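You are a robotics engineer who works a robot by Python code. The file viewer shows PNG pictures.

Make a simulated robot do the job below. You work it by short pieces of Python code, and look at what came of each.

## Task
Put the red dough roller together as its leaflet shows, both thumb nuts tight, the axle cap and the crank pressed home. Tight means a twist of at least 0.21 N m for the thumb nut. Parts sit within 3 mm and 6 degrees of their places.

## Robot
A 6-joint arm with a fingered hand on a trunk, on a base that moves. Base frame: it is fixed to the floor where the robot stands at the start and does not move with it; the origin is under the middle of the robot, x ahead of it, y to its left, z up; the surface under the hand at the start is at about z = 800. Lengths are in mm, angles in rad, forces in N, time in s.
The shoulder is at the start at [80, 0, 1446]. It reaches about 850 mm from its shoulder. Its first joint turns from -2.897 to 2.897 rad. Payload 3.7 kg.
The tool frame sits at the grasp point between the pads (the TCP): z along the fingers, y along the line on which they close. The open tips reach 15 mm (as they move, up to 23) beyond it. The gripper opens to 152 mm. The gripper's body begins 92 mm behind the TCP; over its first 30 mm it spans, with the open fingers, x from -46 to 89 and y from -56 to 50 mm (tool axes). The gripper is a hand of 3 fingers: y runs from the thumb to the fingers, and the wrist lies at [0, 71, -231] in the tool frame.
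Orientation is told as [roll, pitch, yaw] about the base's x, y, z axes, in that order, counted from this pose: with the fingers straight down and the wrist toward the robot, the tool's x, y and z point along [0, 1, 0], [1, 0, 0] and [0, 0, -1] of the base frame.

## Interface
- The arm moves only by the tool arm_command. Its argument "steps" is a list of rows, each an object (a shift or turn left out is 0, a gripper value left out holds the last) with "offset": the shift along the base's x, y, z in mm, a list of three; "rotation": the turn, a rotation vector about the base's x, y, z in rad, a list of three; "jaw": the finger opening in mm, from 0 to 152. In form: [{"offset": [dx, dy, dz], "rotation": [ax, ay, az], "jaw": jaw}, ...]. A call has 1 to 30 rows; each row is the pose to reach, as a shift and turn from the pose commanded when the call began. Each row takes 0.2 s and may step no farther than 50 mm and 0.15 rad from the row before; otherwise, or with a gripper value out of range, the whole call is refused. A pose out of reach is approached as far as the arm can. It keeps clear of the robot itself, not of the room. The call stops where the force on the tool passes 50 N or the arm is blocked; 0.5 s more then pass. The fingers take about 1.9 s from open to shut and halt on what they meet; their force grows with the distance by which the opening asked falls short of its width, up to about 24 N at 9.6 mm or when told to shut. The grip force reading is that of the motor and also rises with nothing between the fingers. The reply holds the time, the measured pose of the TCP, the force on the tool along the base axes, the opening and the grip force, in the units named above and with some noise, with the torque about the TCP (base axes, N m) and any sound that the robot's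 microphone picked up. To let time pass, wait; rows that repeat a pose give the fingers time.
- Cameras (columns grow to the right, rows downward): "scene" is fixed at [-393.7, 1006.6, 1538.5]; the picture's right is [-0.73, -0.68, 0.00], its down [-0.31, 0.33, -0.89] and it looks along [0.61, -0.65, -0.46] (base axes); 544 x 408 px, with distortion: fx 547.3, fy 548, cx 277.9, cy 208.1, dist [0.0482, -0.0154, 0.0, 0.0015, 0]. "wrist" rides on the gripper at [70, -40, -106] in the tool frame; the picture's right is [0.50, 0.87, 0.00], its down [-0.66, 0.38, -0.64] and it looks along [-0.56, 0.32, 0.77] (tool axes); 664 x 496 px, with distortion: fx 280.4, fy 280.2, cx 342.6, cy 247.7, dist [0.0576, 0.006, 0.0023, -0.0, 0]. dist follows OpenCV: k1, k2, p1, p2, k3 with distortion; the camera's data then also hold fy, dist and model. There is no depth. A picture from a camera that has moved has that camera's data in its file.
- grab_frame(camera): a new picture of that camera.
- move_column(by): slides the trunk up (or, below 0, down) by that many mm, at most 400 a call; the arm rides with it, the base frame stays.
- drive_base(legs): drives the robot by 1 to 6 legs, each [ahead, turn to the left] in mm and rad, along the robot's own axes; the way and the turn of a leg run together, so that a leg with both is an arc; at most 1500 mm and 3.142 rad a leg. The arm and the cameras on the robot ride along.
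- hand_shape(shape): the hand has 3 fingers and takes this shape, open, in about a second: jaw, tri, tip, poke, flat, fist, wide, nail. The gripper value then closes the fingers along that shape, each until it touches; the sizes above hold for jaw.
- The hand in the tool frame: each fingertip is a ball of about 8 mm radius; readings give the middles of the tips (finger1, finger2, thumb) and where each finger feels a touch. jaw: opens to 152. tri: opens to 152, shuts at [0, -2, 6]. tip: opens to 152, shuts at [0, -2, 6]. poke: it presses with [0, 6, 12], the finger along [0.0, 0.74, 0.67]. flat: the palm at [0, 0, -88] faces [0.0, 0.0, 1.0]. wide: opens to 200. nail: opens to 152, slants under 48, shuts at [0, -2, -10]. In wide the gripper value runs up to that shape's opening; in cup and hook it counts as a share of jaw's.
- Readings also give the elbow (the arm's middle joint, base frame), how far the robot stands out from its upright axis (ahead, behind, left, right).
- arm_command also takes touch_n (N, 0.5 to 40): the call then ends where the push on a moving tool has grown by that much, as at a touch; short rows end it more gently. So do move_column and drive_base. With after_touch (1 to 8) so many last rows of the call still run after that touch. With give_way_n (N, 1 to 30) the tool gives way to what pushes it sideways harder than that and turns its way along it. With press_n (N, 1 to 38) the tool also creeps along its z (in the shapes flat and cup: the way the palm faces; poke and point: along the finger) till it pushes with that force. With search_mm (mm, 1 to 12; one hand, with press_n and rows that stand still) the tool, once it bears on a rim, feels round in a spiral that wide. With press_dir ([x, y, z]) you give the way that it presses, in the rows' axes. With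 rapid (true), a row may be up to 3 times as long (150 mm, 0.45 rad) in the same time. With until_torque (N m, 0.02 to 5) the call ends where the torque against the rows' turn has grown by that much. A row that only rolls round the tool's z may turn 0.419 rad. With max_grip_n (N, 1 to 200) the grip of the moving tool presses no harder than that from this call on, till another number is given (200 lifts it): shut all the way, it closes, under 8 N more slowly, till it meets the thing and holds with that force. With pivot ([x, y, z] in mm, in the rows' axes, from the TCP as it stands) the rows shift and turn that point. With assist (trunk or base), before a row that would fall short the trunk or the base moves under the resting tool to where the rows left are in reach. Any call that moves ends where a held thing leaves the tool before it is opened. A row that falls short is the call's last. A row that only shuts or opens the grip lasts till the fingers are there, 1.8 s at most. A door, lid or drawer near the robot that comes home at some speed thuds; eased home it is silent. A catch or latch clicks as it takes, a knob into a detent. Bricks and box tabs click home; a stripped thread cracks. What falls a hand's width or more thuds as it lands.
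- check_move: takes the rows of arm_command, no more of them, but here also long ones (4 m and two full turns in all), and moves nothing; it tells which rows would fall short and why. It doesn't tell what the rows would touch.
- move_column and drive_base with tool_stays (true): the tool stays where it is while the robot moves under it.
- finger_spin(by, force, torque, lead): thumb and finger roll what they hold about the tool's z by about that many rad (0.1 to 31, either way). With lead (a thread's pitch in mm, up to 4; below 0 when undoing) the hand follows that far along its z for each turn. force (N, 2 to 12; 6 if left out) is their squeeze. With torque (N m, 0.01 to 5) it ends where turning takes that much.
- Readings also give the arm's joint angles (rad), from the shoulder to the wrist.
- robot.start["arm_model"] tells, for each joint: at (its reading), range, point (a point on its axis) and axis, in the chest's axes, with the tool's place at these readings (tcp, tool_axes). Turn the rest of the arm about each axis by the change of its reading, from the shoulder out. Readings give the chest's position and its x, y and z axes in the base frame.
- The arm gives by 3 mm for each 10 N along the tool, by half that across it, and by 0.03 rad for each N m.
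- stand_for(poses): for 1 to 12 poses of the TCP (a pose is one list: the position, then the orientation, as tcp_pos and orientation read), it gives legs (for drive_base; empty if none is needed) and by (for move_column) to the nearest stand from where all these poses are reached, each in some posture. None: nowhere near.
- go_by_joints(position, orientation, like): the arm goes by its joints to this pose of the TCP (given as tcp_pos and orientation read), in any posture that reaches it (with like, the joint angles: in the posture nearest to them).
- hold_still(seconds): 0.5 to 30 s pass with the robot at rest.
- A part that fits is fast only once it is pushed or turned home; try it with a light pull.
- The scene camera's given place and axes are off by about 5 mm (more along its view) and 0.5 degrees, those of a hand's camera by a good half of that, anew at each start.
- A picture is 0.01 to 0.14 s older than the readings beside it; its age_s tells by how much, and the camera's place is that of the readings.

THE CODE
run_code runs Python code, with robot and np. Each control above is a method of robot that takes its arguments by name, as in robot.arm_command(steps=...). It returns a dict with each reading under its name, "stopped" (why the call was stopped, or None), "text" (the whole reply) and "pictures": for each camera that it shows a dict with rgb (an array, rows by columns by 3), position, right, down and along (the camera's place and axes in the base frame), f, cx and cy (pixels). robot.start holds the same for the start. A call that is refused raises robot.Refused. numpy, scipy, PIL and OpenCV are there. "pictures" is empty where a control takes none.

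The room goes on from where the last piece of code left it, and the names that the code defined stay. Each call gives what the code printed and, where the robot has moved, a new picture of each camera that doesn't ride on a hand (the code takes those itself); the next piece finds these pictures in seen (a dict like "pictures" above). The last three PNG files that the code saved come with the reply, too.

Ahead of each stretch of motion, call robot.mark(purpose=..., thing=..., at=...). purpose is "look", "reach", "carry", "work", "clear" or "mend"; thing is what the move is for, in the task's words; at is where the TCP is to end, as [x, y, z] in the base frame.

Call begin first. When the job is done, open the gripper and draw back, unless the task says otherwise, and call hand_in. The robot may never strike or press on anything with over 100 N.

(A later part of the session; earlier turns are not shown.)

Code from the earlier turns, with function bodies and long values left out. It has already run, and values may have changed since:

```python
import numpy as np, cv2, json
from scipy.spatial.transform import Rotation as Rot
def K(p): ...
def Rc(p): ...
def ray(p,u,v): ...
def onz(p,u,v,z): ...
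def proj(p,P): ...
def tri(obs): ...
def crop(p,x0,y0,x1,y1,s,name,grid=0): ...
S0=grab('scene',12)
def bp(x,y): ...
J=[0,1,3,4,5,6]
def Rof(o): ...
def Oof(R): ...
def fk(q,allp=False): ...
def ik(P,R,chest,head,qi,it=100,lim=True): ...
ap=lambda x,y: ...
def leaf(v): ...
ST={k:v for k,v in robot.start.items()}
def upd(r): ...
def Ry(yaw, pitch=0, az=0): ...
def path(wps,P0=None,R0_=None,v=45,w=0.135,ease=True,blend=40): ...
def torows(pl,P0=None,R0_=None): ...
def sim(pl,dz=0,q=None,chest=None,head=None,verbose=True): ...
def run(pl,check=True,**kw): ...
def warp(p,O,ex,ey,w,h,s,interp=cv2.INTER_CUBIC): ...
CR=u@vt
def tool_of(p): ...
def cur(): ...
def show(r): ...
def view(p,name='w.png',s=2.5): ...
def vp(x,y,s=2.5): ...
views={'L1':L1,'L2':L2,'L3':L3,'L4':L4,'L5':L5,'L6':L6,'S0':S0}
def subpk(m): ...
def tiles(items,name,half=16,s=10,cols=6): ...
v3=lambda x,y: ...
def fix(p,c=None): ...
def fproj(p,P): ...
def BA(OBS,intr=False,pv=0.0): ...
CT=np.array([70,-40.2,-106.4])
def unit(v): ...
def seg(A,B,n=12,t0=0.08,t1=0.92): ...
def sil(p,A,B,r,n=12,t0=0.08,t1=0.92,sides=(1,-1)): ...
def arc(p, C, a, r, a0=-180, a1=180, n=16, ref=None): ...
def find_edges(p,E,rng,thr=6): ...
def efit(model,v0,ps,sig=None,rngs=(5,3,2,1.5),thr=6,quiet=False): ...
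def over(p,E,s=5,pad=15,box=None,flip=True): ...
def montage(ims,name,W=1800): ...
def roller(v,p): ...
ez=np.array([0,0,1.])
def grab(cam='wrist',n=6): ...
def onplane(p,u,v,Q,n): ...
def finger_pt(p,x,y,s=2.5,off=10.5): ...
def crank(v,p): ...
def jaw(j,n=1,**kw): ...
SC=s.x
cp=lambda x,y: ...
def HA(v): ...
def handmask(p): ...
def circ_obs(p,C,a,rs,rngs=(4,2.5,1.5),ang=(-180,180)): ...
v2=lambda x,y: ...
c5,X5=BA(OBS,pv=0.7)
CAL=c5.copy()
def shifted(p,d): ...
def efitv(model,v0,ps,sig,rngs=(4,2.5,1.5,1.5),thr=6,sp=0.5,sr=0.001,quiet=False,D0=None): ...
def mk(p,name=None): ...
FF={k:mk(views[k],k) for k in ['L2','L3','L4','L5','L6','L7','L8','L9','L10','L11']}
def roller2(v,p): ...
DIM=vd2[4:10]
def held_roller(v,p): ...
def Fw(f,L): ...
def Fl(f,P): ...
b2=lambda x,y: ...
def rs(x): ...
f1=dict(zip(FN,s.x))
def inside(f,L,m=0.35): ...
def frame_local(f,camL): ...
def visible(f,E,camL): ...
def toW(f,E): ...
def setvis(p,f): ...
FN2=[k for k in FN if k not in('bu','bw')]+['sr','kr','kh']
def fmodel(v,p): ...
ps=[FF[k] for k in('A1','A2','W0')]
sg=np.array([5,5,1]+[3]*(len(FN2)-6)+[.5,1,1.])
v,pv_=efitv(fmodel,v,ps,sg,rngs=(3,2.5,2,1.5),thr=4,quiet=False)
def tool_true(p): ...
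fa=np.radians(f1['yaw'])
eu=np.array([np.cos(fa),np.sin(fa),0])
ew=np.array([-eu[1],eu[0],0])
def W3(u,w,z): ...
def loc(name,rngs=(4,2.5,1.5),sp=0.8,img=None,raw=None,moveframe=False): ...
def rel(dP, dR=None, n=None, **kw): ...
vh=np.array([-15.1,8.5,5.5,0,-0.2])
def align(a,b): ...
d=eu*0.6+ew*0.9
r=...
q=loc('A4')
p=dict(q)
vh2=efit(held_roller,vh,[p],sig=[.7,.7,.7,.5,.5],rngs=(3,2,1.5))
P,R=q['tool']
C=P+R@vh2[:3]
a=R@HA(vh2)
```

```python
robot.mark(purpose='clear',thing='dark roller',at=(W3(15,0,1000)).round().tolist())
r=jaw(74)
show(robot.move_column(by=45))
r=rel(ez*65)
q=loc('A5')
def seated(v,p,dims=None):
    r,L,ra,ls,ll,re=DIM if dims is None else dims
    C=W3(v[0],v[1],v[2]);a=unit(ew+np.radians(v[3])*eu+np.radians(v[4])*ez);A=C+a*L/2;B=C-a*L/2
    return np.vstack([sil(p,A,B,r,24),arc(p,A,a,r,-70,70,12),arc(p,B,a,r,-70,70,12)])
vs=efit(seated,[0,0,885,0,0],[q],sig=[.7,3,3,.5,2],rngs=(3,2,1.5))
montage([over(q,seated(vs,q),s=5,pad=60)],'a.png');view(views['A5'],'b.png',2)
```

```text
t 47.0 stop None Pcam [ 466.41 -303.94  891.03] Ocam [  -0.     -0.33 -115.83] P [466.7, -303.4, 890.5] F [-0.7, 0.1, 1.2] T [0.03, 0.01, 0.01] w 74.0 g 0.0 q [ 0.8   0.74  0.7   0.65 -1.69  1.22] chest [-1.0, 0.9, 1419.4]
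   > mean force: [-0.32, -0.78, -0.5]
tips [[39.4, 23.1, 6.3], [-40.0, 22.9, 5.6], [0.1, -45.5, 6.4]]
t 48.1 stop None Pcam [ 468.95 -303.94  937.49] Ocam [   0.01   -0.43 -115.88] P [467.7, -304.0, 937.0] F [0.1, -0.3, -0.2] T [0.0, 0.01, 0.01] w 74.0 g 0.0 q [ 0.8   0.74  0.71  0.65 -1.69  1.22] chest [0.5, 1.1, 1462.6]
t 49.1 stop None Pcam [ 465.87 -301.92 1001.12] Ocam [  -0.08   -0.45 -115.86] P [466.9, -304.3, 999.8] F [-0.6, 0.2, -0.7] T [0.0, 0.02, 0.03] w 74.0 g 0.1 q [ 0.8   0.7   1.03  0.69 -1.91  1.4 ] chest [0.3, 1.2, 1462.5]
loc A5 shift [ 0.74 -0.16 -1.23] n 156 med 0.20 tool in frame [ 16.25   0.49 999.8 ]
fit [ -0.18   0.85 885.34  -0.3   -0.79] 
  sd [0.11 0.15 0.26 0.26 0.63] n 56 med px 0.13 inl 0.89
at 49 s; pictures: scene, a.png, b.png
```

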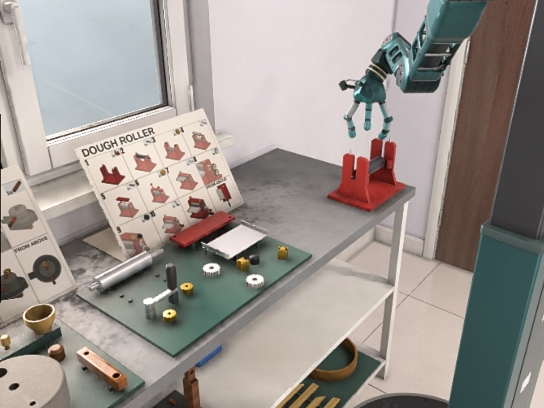

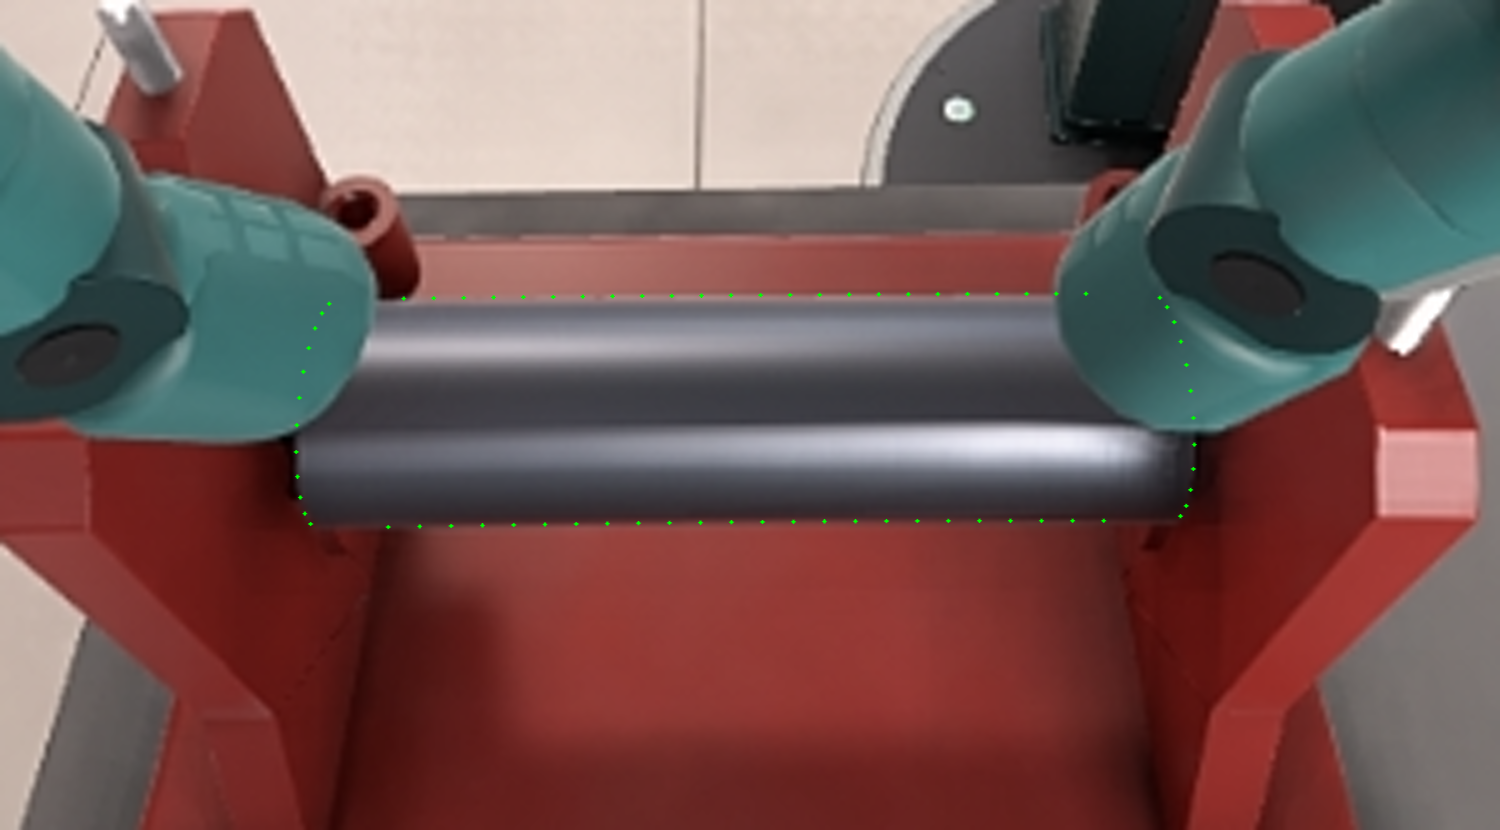

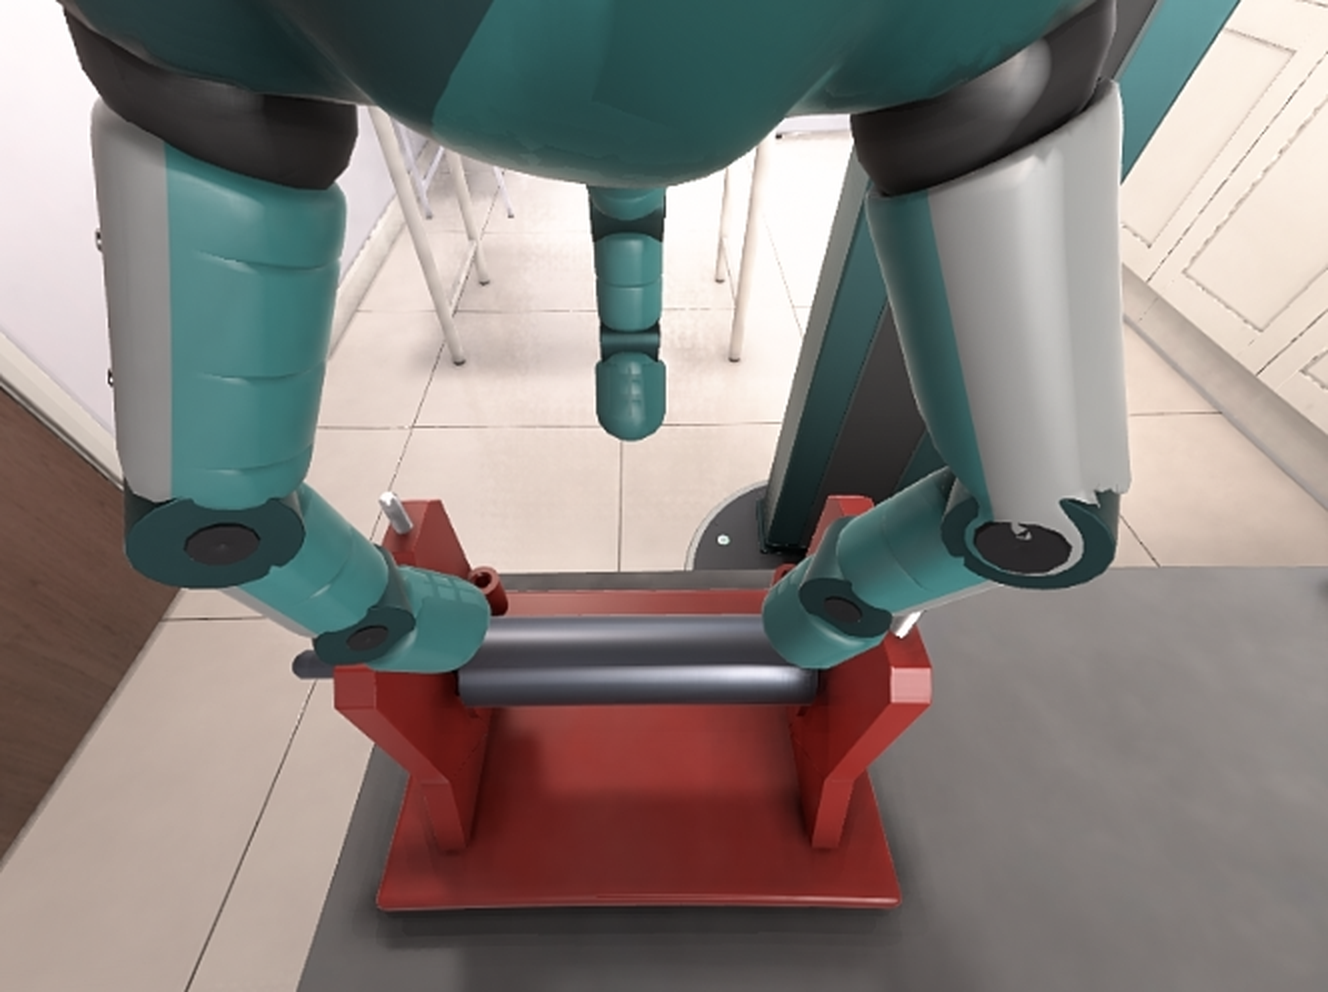

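```python
def zoom(p,X,half=22,s=9,lab=''):
    uv=fproj(p,X)[0];u,v=int(round(uv[0])),int(round(uv[1]));im=cv2.copyMakeBorder(p['rgb'],100,100,100,100,cv2.BORDER_CONSTANT)
    u=int(np.clip(u,-50,700));v=int(np.clip(v,-50,540))
    c=cv2.resize(im[v+100-half:v+101+half,u+100-half:u+101+half],None,fx=s,fy=s,interpolation=cv2.INTER_CUBIC)
    if p['rgb'].shape[1]==664: c=c[::-1,::-1].copy()
    cv2.putText(c,'%s %d %d'%(lab,u,v),(3,14),0,0.5,(255,255,0),1);return c
B1=tri([(FF['L4'],*vp(861,586)),(FF['L5'],*vp(468,750)),(FF['L11'],*v2(385,615))]);B2=tri([(FF['L4'],*vp(797,477)),(FF['L11'],*v2(275,569)),(FF['A1'],*vp(1620,785))]);print(B1,B2)
montage([zoom(FF[k],B1[0],lab=k) for k in('L4','L5','L11')]+[zoom(FF[k],B1[0],half=40,s=5,lab=k) for k in('L9','L10')]+[zoom(FF[k],B2[0],lab=k) for k in('L4','L11')]+[zoom(FF[k],B2[0],half=30,s=7,lab=k) for k in('A1',)]+[zoom(FF['S0'],B[0],half=12,s=16) for B in(B1,B2)],'a.png')
```

```text
(array([424.46, 267.42, 843.91]), [array([ 0. , -0.6]), array([-0.4, -0.2]), array([0.7, 0.7])]) (array([381.87, 155.83, 822.44]), [array([-0. ,  0.2]), array([ 0. , -0.9]), array([0.2, 1. ])])
at 49 s; pictures: a.png
```

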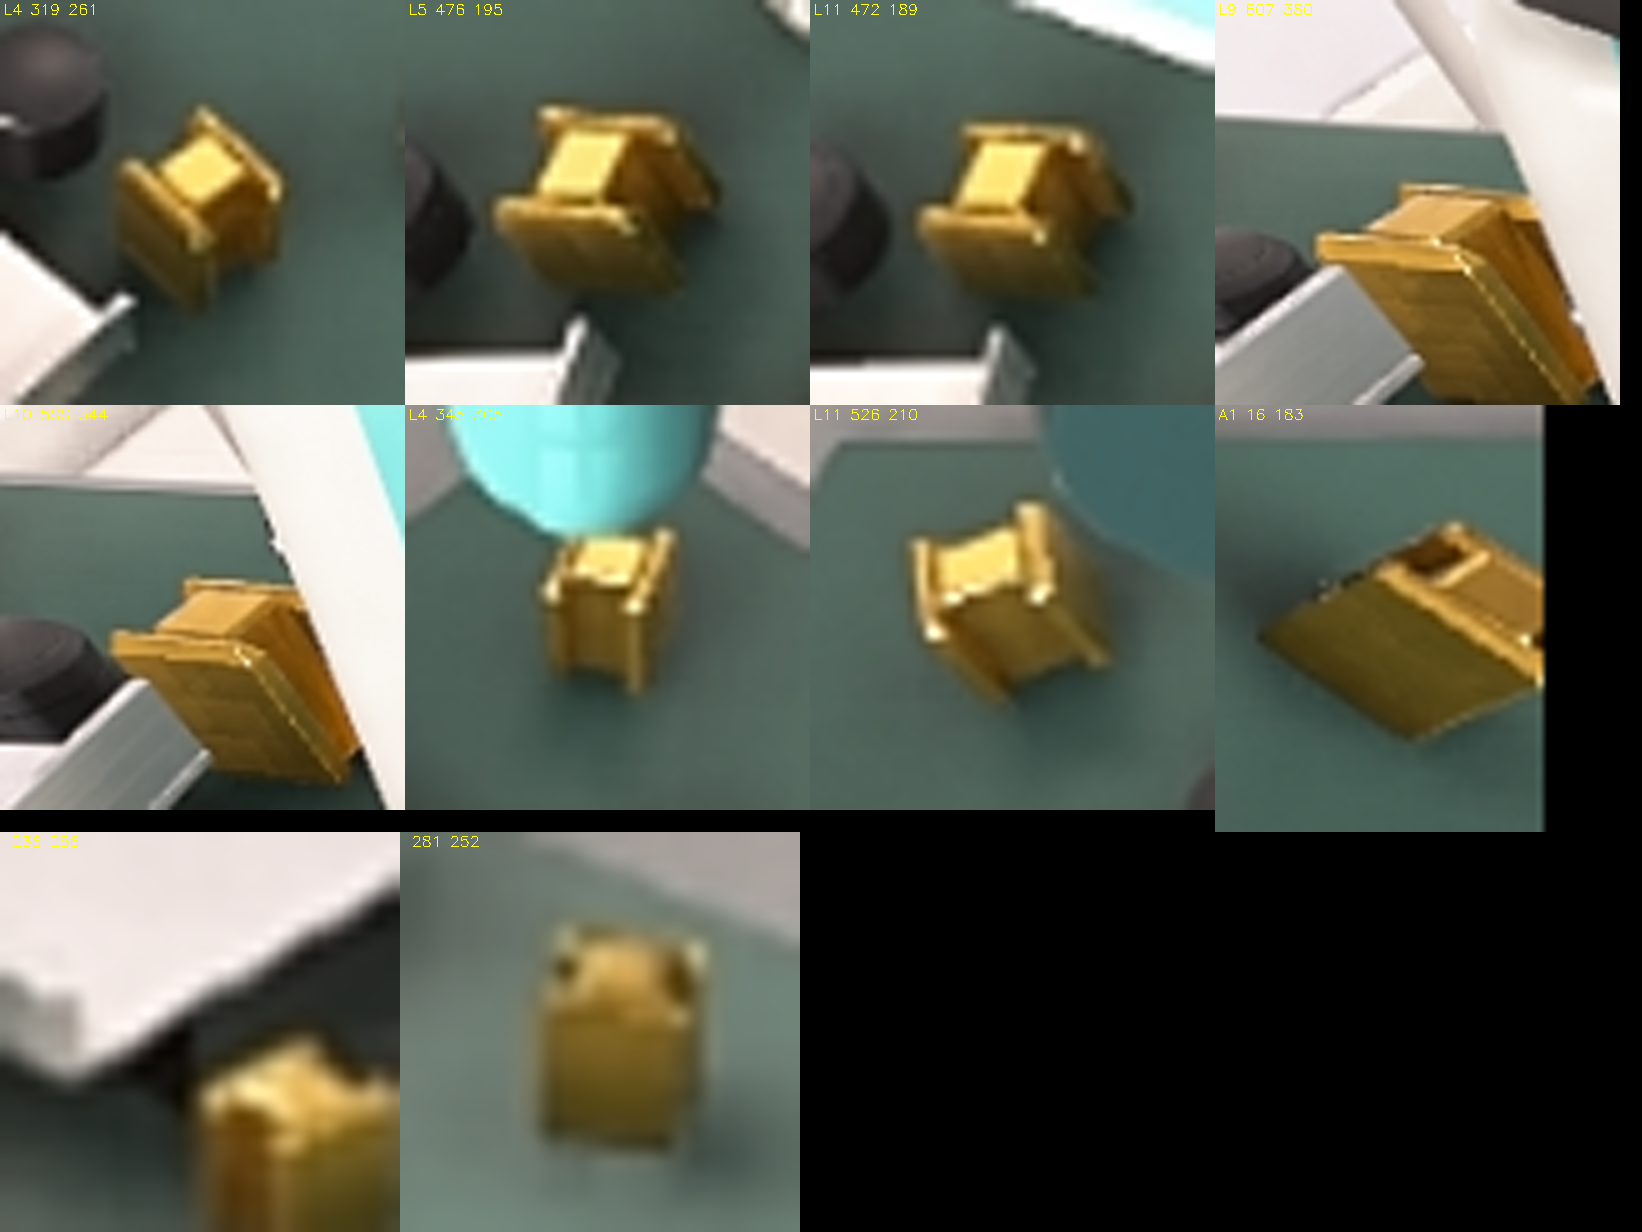

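```python
def box_edges(c,h,dens):
    c=np.array(c,float);h=np.array(h,float);E=[]
    for ax in range(3):
        o=[i for i in range(3) if i!=ax]
        if dens[ax]==0: continue
        for s1 in(1,-1):
            for s2 in(1,-1):
                A=c.copy();A[o[0]]+=s1*h[o[0]];A[o[1]]+=s2*h[o[1]];B=A.copy();A[ax]-=h[ax];B[ax]+=h[ax]
                E.append(seg(A,B,dens[ax],*((0.15,0.85) if dens[ax]>1 else (.5,.5))))
    return np.vstack(E)
def boxvis(E,boxes,cam,m=0.3):
    d=cam-E[:,:3];d/=np.linalg.norm(d,axis=1)[:,None];t=np.arange(0.8,160,0.6);L=E[:,None,:3]+t[None,:,None]*d[:,None,:]
    hid=np.zeros(len(E),bool)
    for c,h,*_ in boxes: hid|=(np.abs(L-np.array(c))<np.array(h)-m).all(2).any(1)
    return ~hid
def xf(E,C,R): return np.c_[E[:,:3]@R.T+C,E[:,3:]@R.T]
def Rz(d): return Rot.from_euler('z',d,degrees=True).as_matrix()
def blk_boxes(d):
    c,t,b,h,a=d   # flange half width, half thickness overall, half gap, height, core half width; origin at the foot; y = flange normal
    return [((0,s*(t+b)/2,h/2),(c,(t-b)/2,h/2),(4,1,5)) for s in(1,-1)]+[((0,0,h/2),(a,b,h/2),(2,0,0))]
def blk_local(d):
    bx=blk_boxes(d);return np.vstack([box_edges(*b) for b in bx[:2]])
def blkfit(v0,ps,sig,img=None,**kw):
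    d0=v0[4:]
    for p in ps:
        cam=Rz(v0[3]).T@(p['position']-v0[:3]);p['bv']=boxvis(blk_local(d0),blk_boxes(d0),cam)
    m=lambda v,p:xf(blk_local(v[4:])[p['bv']],v[:3],Rz(v[3]))
    v,pp=efitv(m,v0,ps,sig,**kw)
    if img is not None: img+= [over(p,m(v,p),s=int(np.clip(np.linalg.norm(p['position']-v[:3])/38,3,9)),pad=8) for p in pp]
    return v
def t1(k,cx,cy,x,y,half=22,s=9):   # pixel from a flipped zoom tile
    return (FF[k],cx+half-(x/s-.5),cy+half-(y/s-.5))
c1=[tri([t1('L4',319,261,*a),t1('L5',476,195,b[0]-405,b[1]),t1('L11',472,189,c[0]-810,c[1]),t1('L10',585,344,d[0],d[1]-405,40,5)]) for a,b,c,d in[((120,163),(497,208),(920,217),(110,636)),((200,243),(630,222),(1042,230),(250,655))]];print(c1)
c2_=[tri([t1('L4',345,305,a[0]-405,a[1]-405),t1('L11',526,210,b[0]-810,b[1]-405)]) for a,b in[((550,597),(933,634)),((636,605),(1040,597)),((668,537),(1030,510))]];print(c2_)
print([onz(*t1('L4',319,261,*a),833) for a in[(120,163),(200,243),(278,192),(203,110)]])
print([onz(*t1('L11',526,210,a[0]-810,a[1]-405),833) for a in[(933,634),(1040,597),(1030,510),(917,542)]])
```

```text
[(array([423.31, 247.8 , 836.1 ]), [array([-0.8,  0.3]), array([-1. , -0.4]), array([0.5, 0.3]), array([ 2.4, -0.6])]), (array([423.8 , 268.38, 834.86]), [array([-0.7,  0.4]), array([-0.8, -0.3]), array([0.1, 0.2]), array([ 2.4, -0.7])])]
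[(array([387.47, 143.79, 820.56]), [array([-0.1,  0.1]), array([-0. , -0.1])]), (array([387.74, 171.01, 837.9 ]), [array([ 0.1, -0.5]), array([0.2, 0.5])]), (array([371.3 , 161.49, 838.5 ]), [array([ 0. , -0.1]), array([0. , 0.1])])]
[array([423.1 , 245.79, 833.  ]), array([424.19, 267.41, 833.  ]), array([406.96, 268.5 , 833.  ]), array([404.51, 246.92, 833.  ])]
[array([394.27, 153.91, 833.  ]), array([385.72, 167.86, 833.  ]), array([367.95, 157.11, 833.  ]), array([376.02, 141.37, 833.  ])]
at 49 s; pictures: none, as the robot has not moved
```

```python
ims=[]
vb1=blkfit(np.array([414.8,257.6,808,88,11.2,10.5,7.3,26,6]),[FF[k] for k in('L4','L5','L11','L10','L9')],[3,3,1,5,1,1,1,2,.01],ims,rngs=(3,2,1.5,1.2))
vb2=blkfit(np.array([381,155.5,808,32,*vb1[4:]]),[FF[k] for k in('L4','L11','A1')],[3,3,1,5,.1,.1,.1,.1,.01],ims,rngs=(3,2,1.5,1.2))
montage(ims,'a.png')
```

```text
fit [413.68 256.57 810.28  87.39  11.01   9.98   6.28  22.81   6.  ] 
  sd [0.54 0.57 0.62 0.36 0.09 0.07 0.08 0.17 0.01] n 225 med px 0.34 inl 0.82 
  views [[-0.1, -0.4, 0.3], [0.2, 0.3, -0.3], [0.0, -0.6, 0.3], [0.1, 0.3, -0.5], [-0.2, 0.5, -0.3]]
fit [381.5  155.34 809.64  30.96  10.9    9.91   6.48  22.85   6.  ] 
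  sd [0.5  0.54 0.55 0.34 0.05 0.06 0.07 0.1  0.01] n 141 med px 0.24 inl 0.84 
  views [[0.4, 0.2, -0.3], [0.3, -0.0, -0.2], [-0.7, -0.2, 0.1]]
at 49 s; pictures: a.png
```

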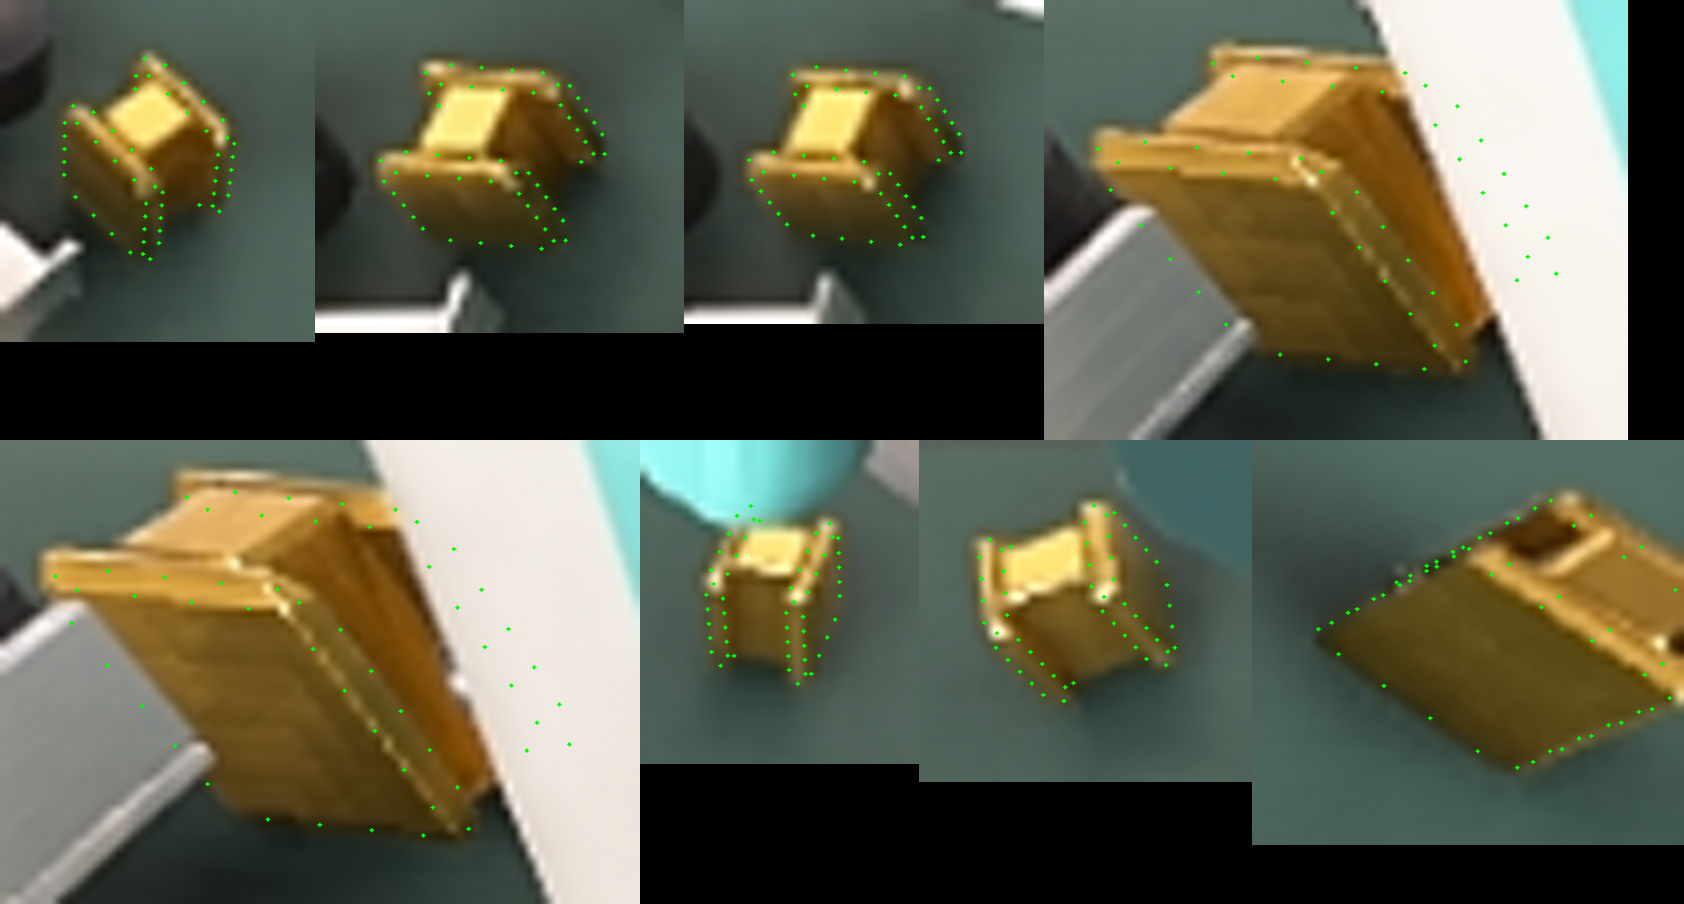

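```python
def grid(im,s,x0,y0,step=10,sx=1,sy=1):
    im=im.copy();H,W=im.shape[:2]
    for i in range(-100,200):
        x=i*step;X=int(round((x-x0)*sx*s))
        if 0<=X<W: im[::4,X]=(255,255,0);cv2.putText(im,str(x),(X+2,12),0,0.4,(255,0,255),1)
        Y=int(round((x-y0)*sy*s))
        if 0<=Y<H: im[Y,::4]=(255,255,0);cv2.putText(im,str(x),(2,Y-2),0,0.4,(255,0,255),1)
    return im
ims=[]
for k in('A5','A4'):
    p=FF[k];P,R=p['tool']
    ims.append(grid(warp(p,P+R@np.array([3,5,-70]),-R[:,1],R[:,2],95,95,7),7,-5,-70))
montage(ims,'a.png')
# top views of the mat round the blocks, on the plane of the tray's floor
def top(p,z,u0,w0,du,dw,s=4,g=10):
    return grid(warp(p,[u0,w0,z],[0,-1,0],[-1,0,0],dw,du,s),s,w0,u0,g,-1,-1)
def grid(im,s,x0,y0,step=10,sx=1,sy=1):
    im=im.copy();H,W=im.shape[:2]
    for i in range(-100,200):
        x=i*step;X=int(round((x-x0)*sx*s))
        if 0<=X<W: im[::5,X]=(255,255,0);cv2.putText(im,str(x),(X+2,12),0,0.4,(255,0,255),1)
        Y=int(round((x-y0)*sy*s))
        if 0<=Y<H: im[Y,::5]=(255,255,0);cv2.putText(im,str(x),(2,Y-2),0,0.4,(255,0,255),1)
    return im
montage([zoom(FF['L4'],[500,200,830],half=75,s=6,lab='L4'),zoom(FF['L11'],[500,200,830],half=90,s=5,lab='L11'),zoom(FF['L7'],[535,260,825],half=45,s=8,lab='L7'),zoom(FF['L10'],[470,270,830],half=60,s=6,lab='L10')],'b.png',W=1820)
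```

```text
at 49 s; pictures: a.png, b.png
```

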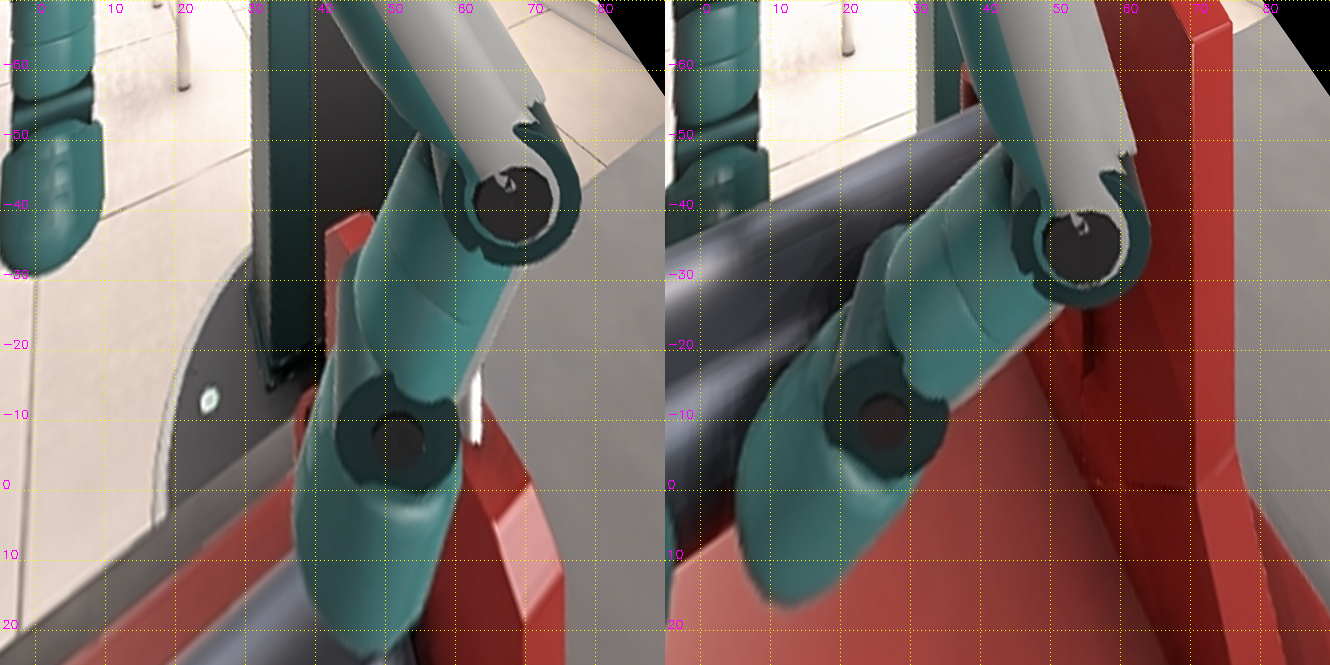

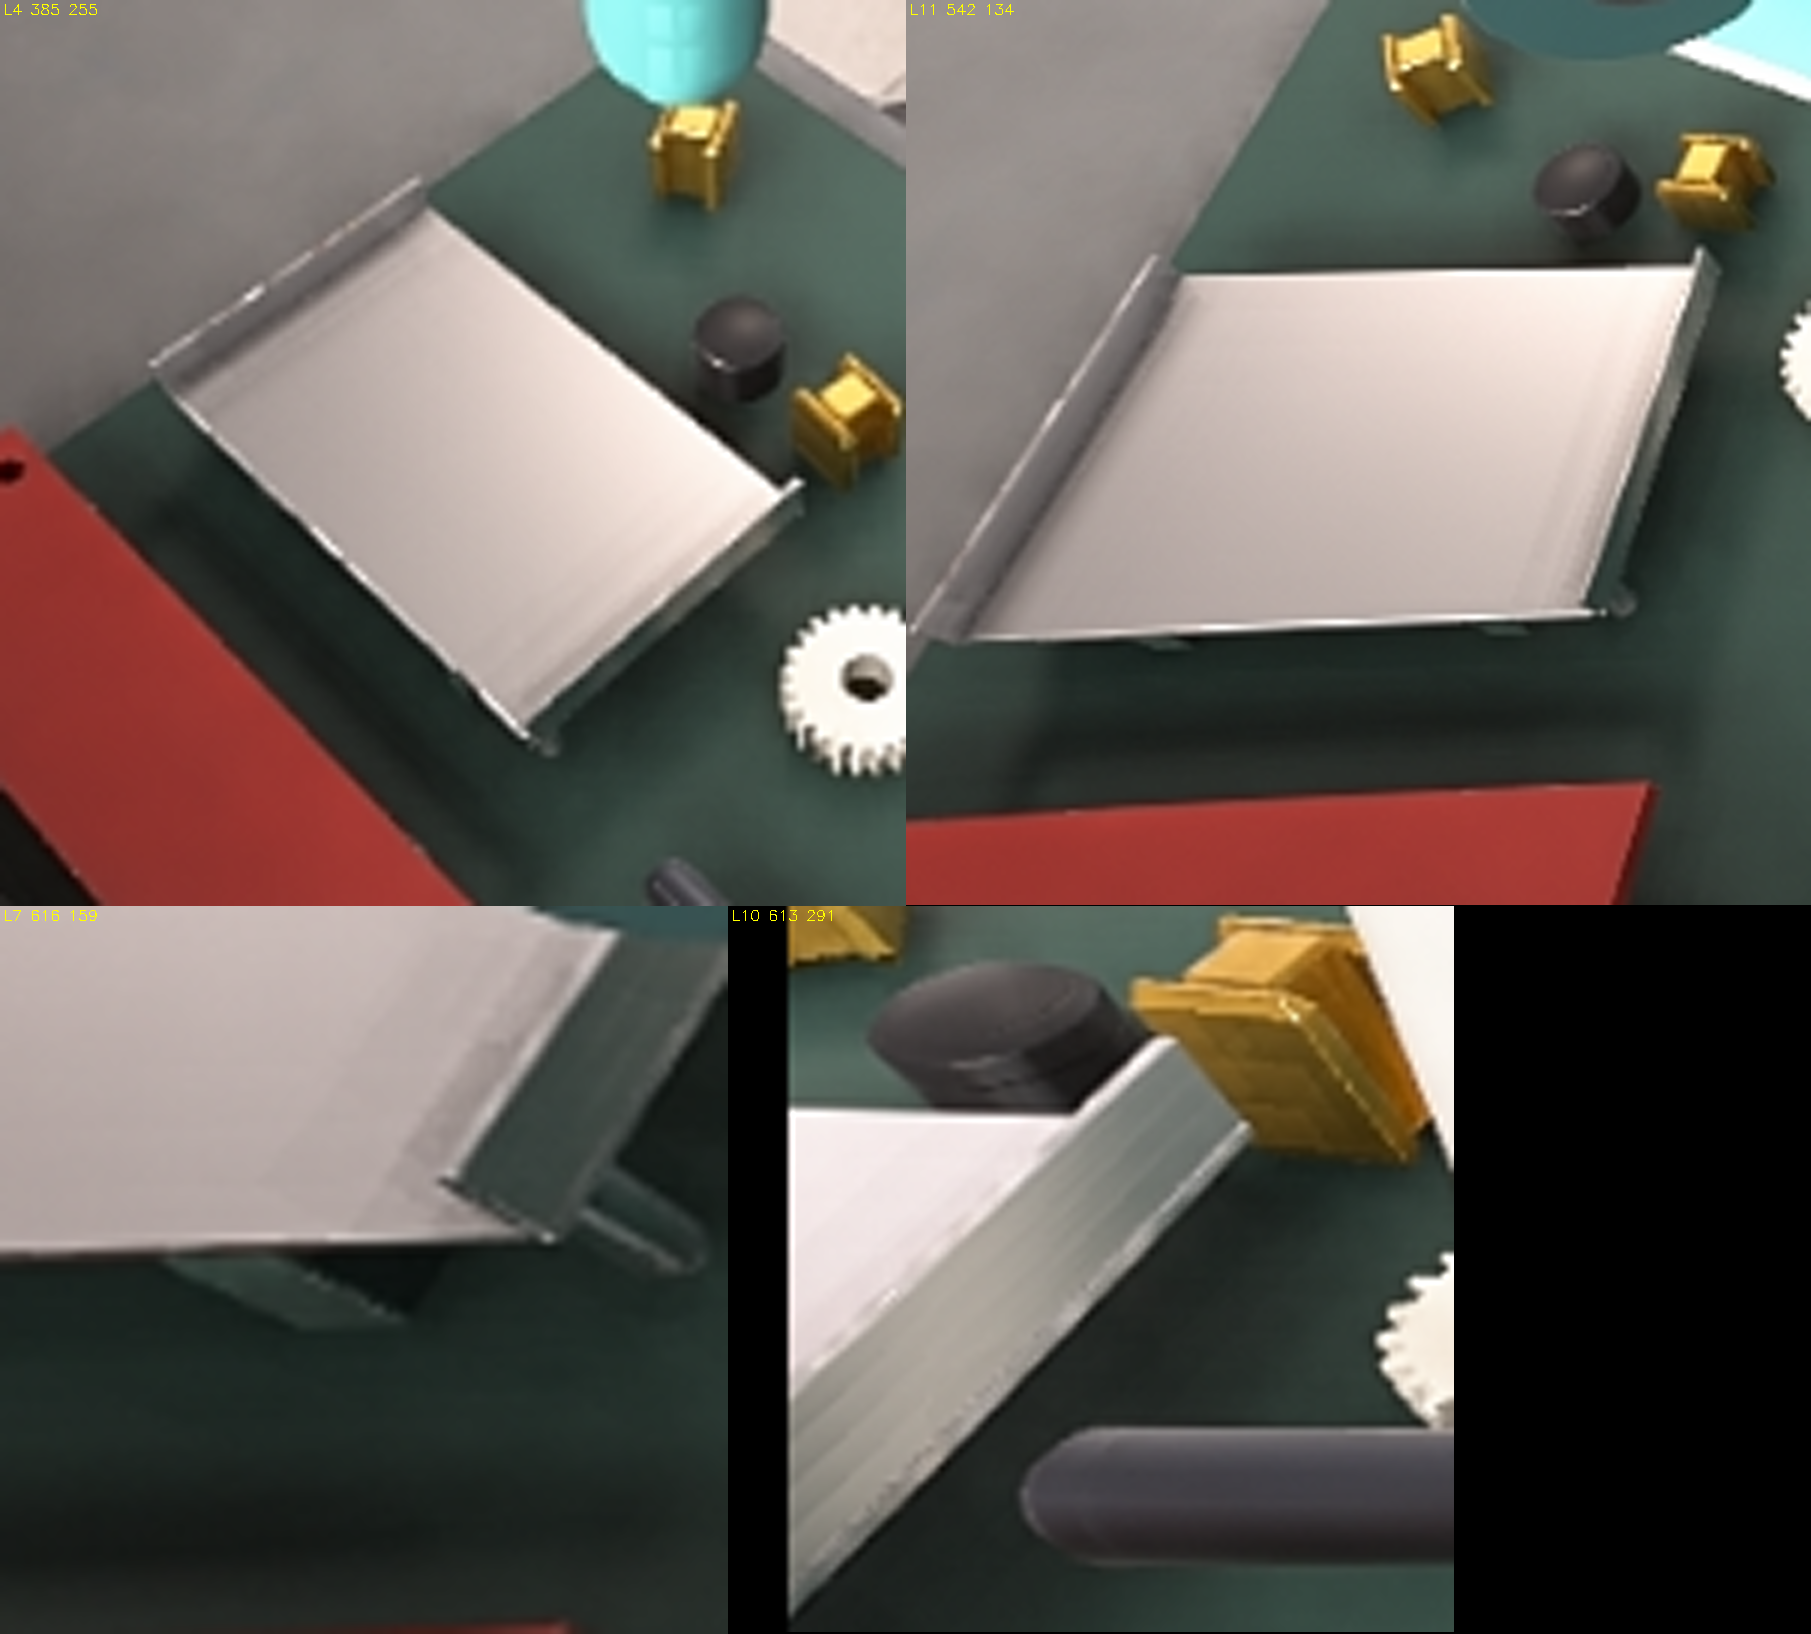

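```python
T4=lambda x,y:t1('L4',385,255,x,y,75,6);T11=lambda x,y:t1('L11',542,134,x-906,y,90,5);T7=lambda x,y:t1('L7',616,159,x,y-906,45,8);T10=lambda x,y:t1('L10',613,291,x-728,y-906,60,6)
print('FL rim',tri([T4(800,481),T11(1702,252),T10(1168,1040)]))
print('FR rim',tri([T4(418,180),T11(1155,257),(FF['S0'],*bp(1186,188))]))
print('RR rim',tri([T4(152,364),(FF['L2'],*v3(1383,1321))]))
print('RL rim',tri([T7(443,1182),(FF['L2'],*v3(724,1324)),T11(1583,607)]))
print('pin tip',tri([T4(547,745),T11(1626,603),T7(688,1255)]))
print('cap',tri([T4(740,332),T11(1580,177),T10(985,1013)]))
def tray_boxes(d):
    a,b,t,h,tw=d[:5]  # half depth, half width, floor thickness, rim height over floor top, rim thickness ; origin floor top centre
    return [((0,0,-t/2),(a,b,t/2),(8,14,0))]+[((0,s*(b-tw/2),h/2),(a,tw/2,h/2),(8,0,2)) for s in(1,-1)]
def tray_local(d,cam):
    a,b,t,h,tw,pu,pw,pl,pr=d
    E=[]
    for s in(1,-1):
        E+=[seg((s*a,-b,0),(s*a,b,0),14),seg((-a,s*b,-t),(a,s*b,-t),8),seg((-a,s*(b-tw/2),h),(a,s*(b-tw/2),h),8),seg((-a,s*(b-tw),0),(a,s*(b-tw),0),8)]
        for s2 in(1,-1): E.append(seg((s2*a,s*(b-tw/2),0),(s2*a,s*(b-tw/2),h),2,.3,.7))
        E.append(sil({'position':cam},(pu,s*pw,-t),(pu,s*pw,-t-pl),pr,5,0.2,0.8))
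    return np.vstack(E)
```

```text
FL rim (array([447.08, 274.57, 846.05]), [array([ 0. , -0.4]), array([0.1, 0.5]), array([ 0.3, -0.2])])
FR rim (array([456.93, 127.22, 842.48]), [array([-0.4,  0.2]), array([ 0.8, -0.4]), array([-0.1,  0.1])])
RR rim (array([547.18, 137.62, 846.58]), [array([-0.1, -0. ]), array([-0.1,  0.1])])
RL rim (array([536.01, 282.23, 846.76]), [array([ 0.4, -1.4]), array([ 0.9, -0.6]), array([0.4, 0.5])])
pin tip (array([527.97, 274.82, 811.48]), [array([-0.9, -0.1]), array([ 0.5, -0. ]), array([ 1.1, -1.1])])
cap (array([417.9 , 218.47, 826.75]), [array([-0.2, -0.2]), array([ 0.5, -0.1]), array([-0.5,  0.1])])
at 49 s; pictures: none, as the robot has not moved
```

```python
def dirv(d): return np.array([np.cos(np.radians(d)),np.sin(np.radians(d)),0])
def simq(pl,**kw):
    o=sim(pl,verbose=False,**kw);Q=np.array([x[0] for x in o])
    print('max err %.1f'%max(x[1] for x in o),'qmin',Q.min(0)[J],'qmax',Q.max(0)[J],'elbow zmin',np.round(min((x[3] for x in o),key=lambda e:e[2])));return o
Rb2=Ry(vb2[3]+180+60-360);Gb2=vb2[:3]-dirv(vb2[3]+180)*3.5
pl=path([([490,-150,1000],Ry(-116),60),([440,40,950],Ry(-105),38),([Gb2[0],Gb2[1],885],Rb2,38)])
o=simq(pl);o=simq(path([([Gb2[0],Gb2[1],835],Rb2)],P0=pl[-1][0],R0_=Rb2),q=o[-1][0])
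robot.mark(purpose='reach',thing='bearing block',at=[round(Gb2[0]),round(Gb2[1]),835])
r=run(pl)
if r:
    views['B1']=grab();FF['B1']=mk(views['B1'],'B1');view(views['B1'],'a.png',2.5);print(ST['fingertips'])
```

```text
max err 0.0 qmin [-0.27  0.05  1.14  0.67 -1.94  1.47] qmax [ 0.76  0.65  1.75  0.74 -1.49  1.91] elbow zmin [ 132.   16. 1124.]
max err 0.0 qmin [-0.27  0.06  1.4   0.68 -1.41  1.71] qmax [-0.27  0.07  1.52  0.69 -1.34  1.77] elbow zmin [ 134.   16. 1124.]
t 52.3 stop None Pcam [387.72 157.77 886.82] Ocam [  0.33   0.24 -89.01] P [387.5, 156.4, 886.2] F [-0.5, -0.1, 0.7] T [-0.01, 0.02, 0.0] w 37.5 g 0.1 q [-0.27  0.06  1.61  0.68 -1.48  1.83] chest [0.5, 1.2, 1462.6]
[[24.8, 14.3, 5.8], [-22.3, 13.4, 5.6], [0.1, -26.9, 6.1]]
at 52 s; pictures: scene, a.png
```

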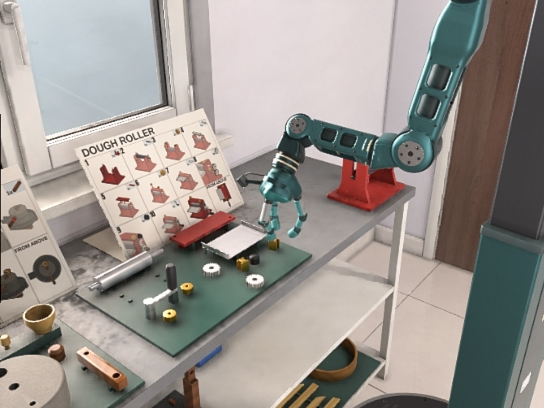

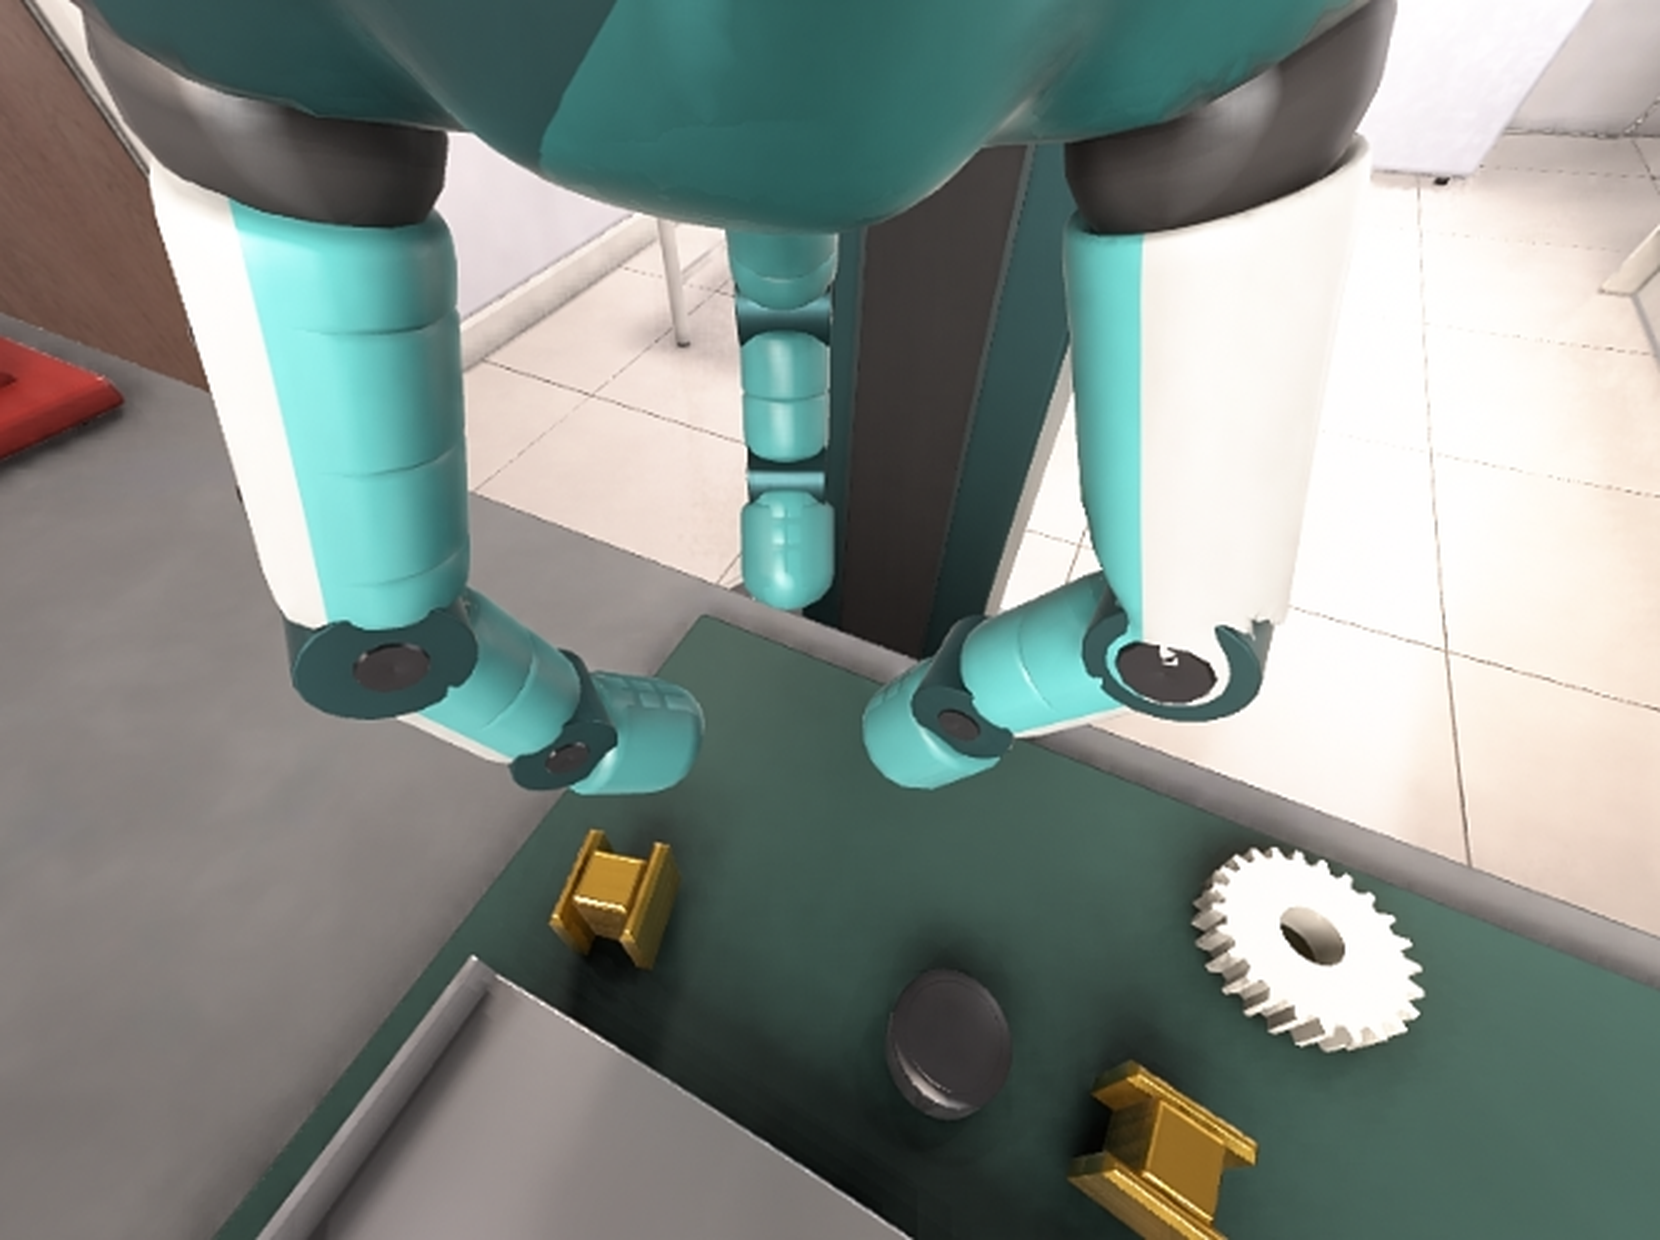

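```python
S3=grab('scene',6);FS3=fix(S3,SC)
a=cv2.resize(S0['rgb'][200:300,190:330],None,fx=6,fy=6,interpolation=cv2.INTER_CUBIC);b=cv2.resize(S3['rgb'][200:300,190:330],None,fx=6,fy=6,interpolation=cv2.INTER_CUBIC)
montage([a,b],'a.png')
p=FF['B1']
for n,X in dict(b2=[381.5,155.3,834],b1=[413.7,256.6,834],cap=[417.9,218.5,826.7],g2=X5['gear2']).items(): print(n,(np.array([663,495])-fproj(p,X)[0]+.5)*2.5)
print(onz(p,*vp(608,877),834.5),onz(p,*vp(597,831),834.5),onz(p,*vp(555,912),834.5))
print(r['text'])
```

```text
b2 [796.06 754.31]
b1 [1184.07 1150.15]
cap [ 966.91 1046.98]
g2 [1315.06  935.7 ]
[430.77 134.53 834.5 ] [423.73 124.93 834.5 ] [442.48 129.58 834.5 ]
time_s: 52.3
tcp_pos: [387.5, 156.4, 886.2]
orientation: [0.006, 0.006, -1.552]
contact_force: [-0.5, -0.1, 0.7]
wrist_torque: [-0.01, 0.02, 0.0]
gripper_width: 37.5
grip_force: 0.1
shape: jaw
fingertips: [[24.8, 14.3, 5.8], [-22.3, 13.4, 5.6], [0.1, -26.9, 6.1]]
joint angles: [-0.271, 0.059, 0.0, 1.613, 0.677, -1.484, 1.826]
elbow: [133.8, 14.1, 1125.0]
joints allow a turn about the tool's z of: [0.873, -0.873]
trunk travel left (down, up): [-825.0, 15.0]
robot x, y, heading: [0.5, -1.1, -0.002]
stands out: [482.0, 268.0, 304.0, 304.0]
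chest position: [0.5, 1.2, 1462.6]
chest axes: [[1.0, 0.0, -0.0001], [0.0, 1.0, 0.0001], [0.0001, -0.0001, 1.0]]
at 52 s; pictures: a.png
```

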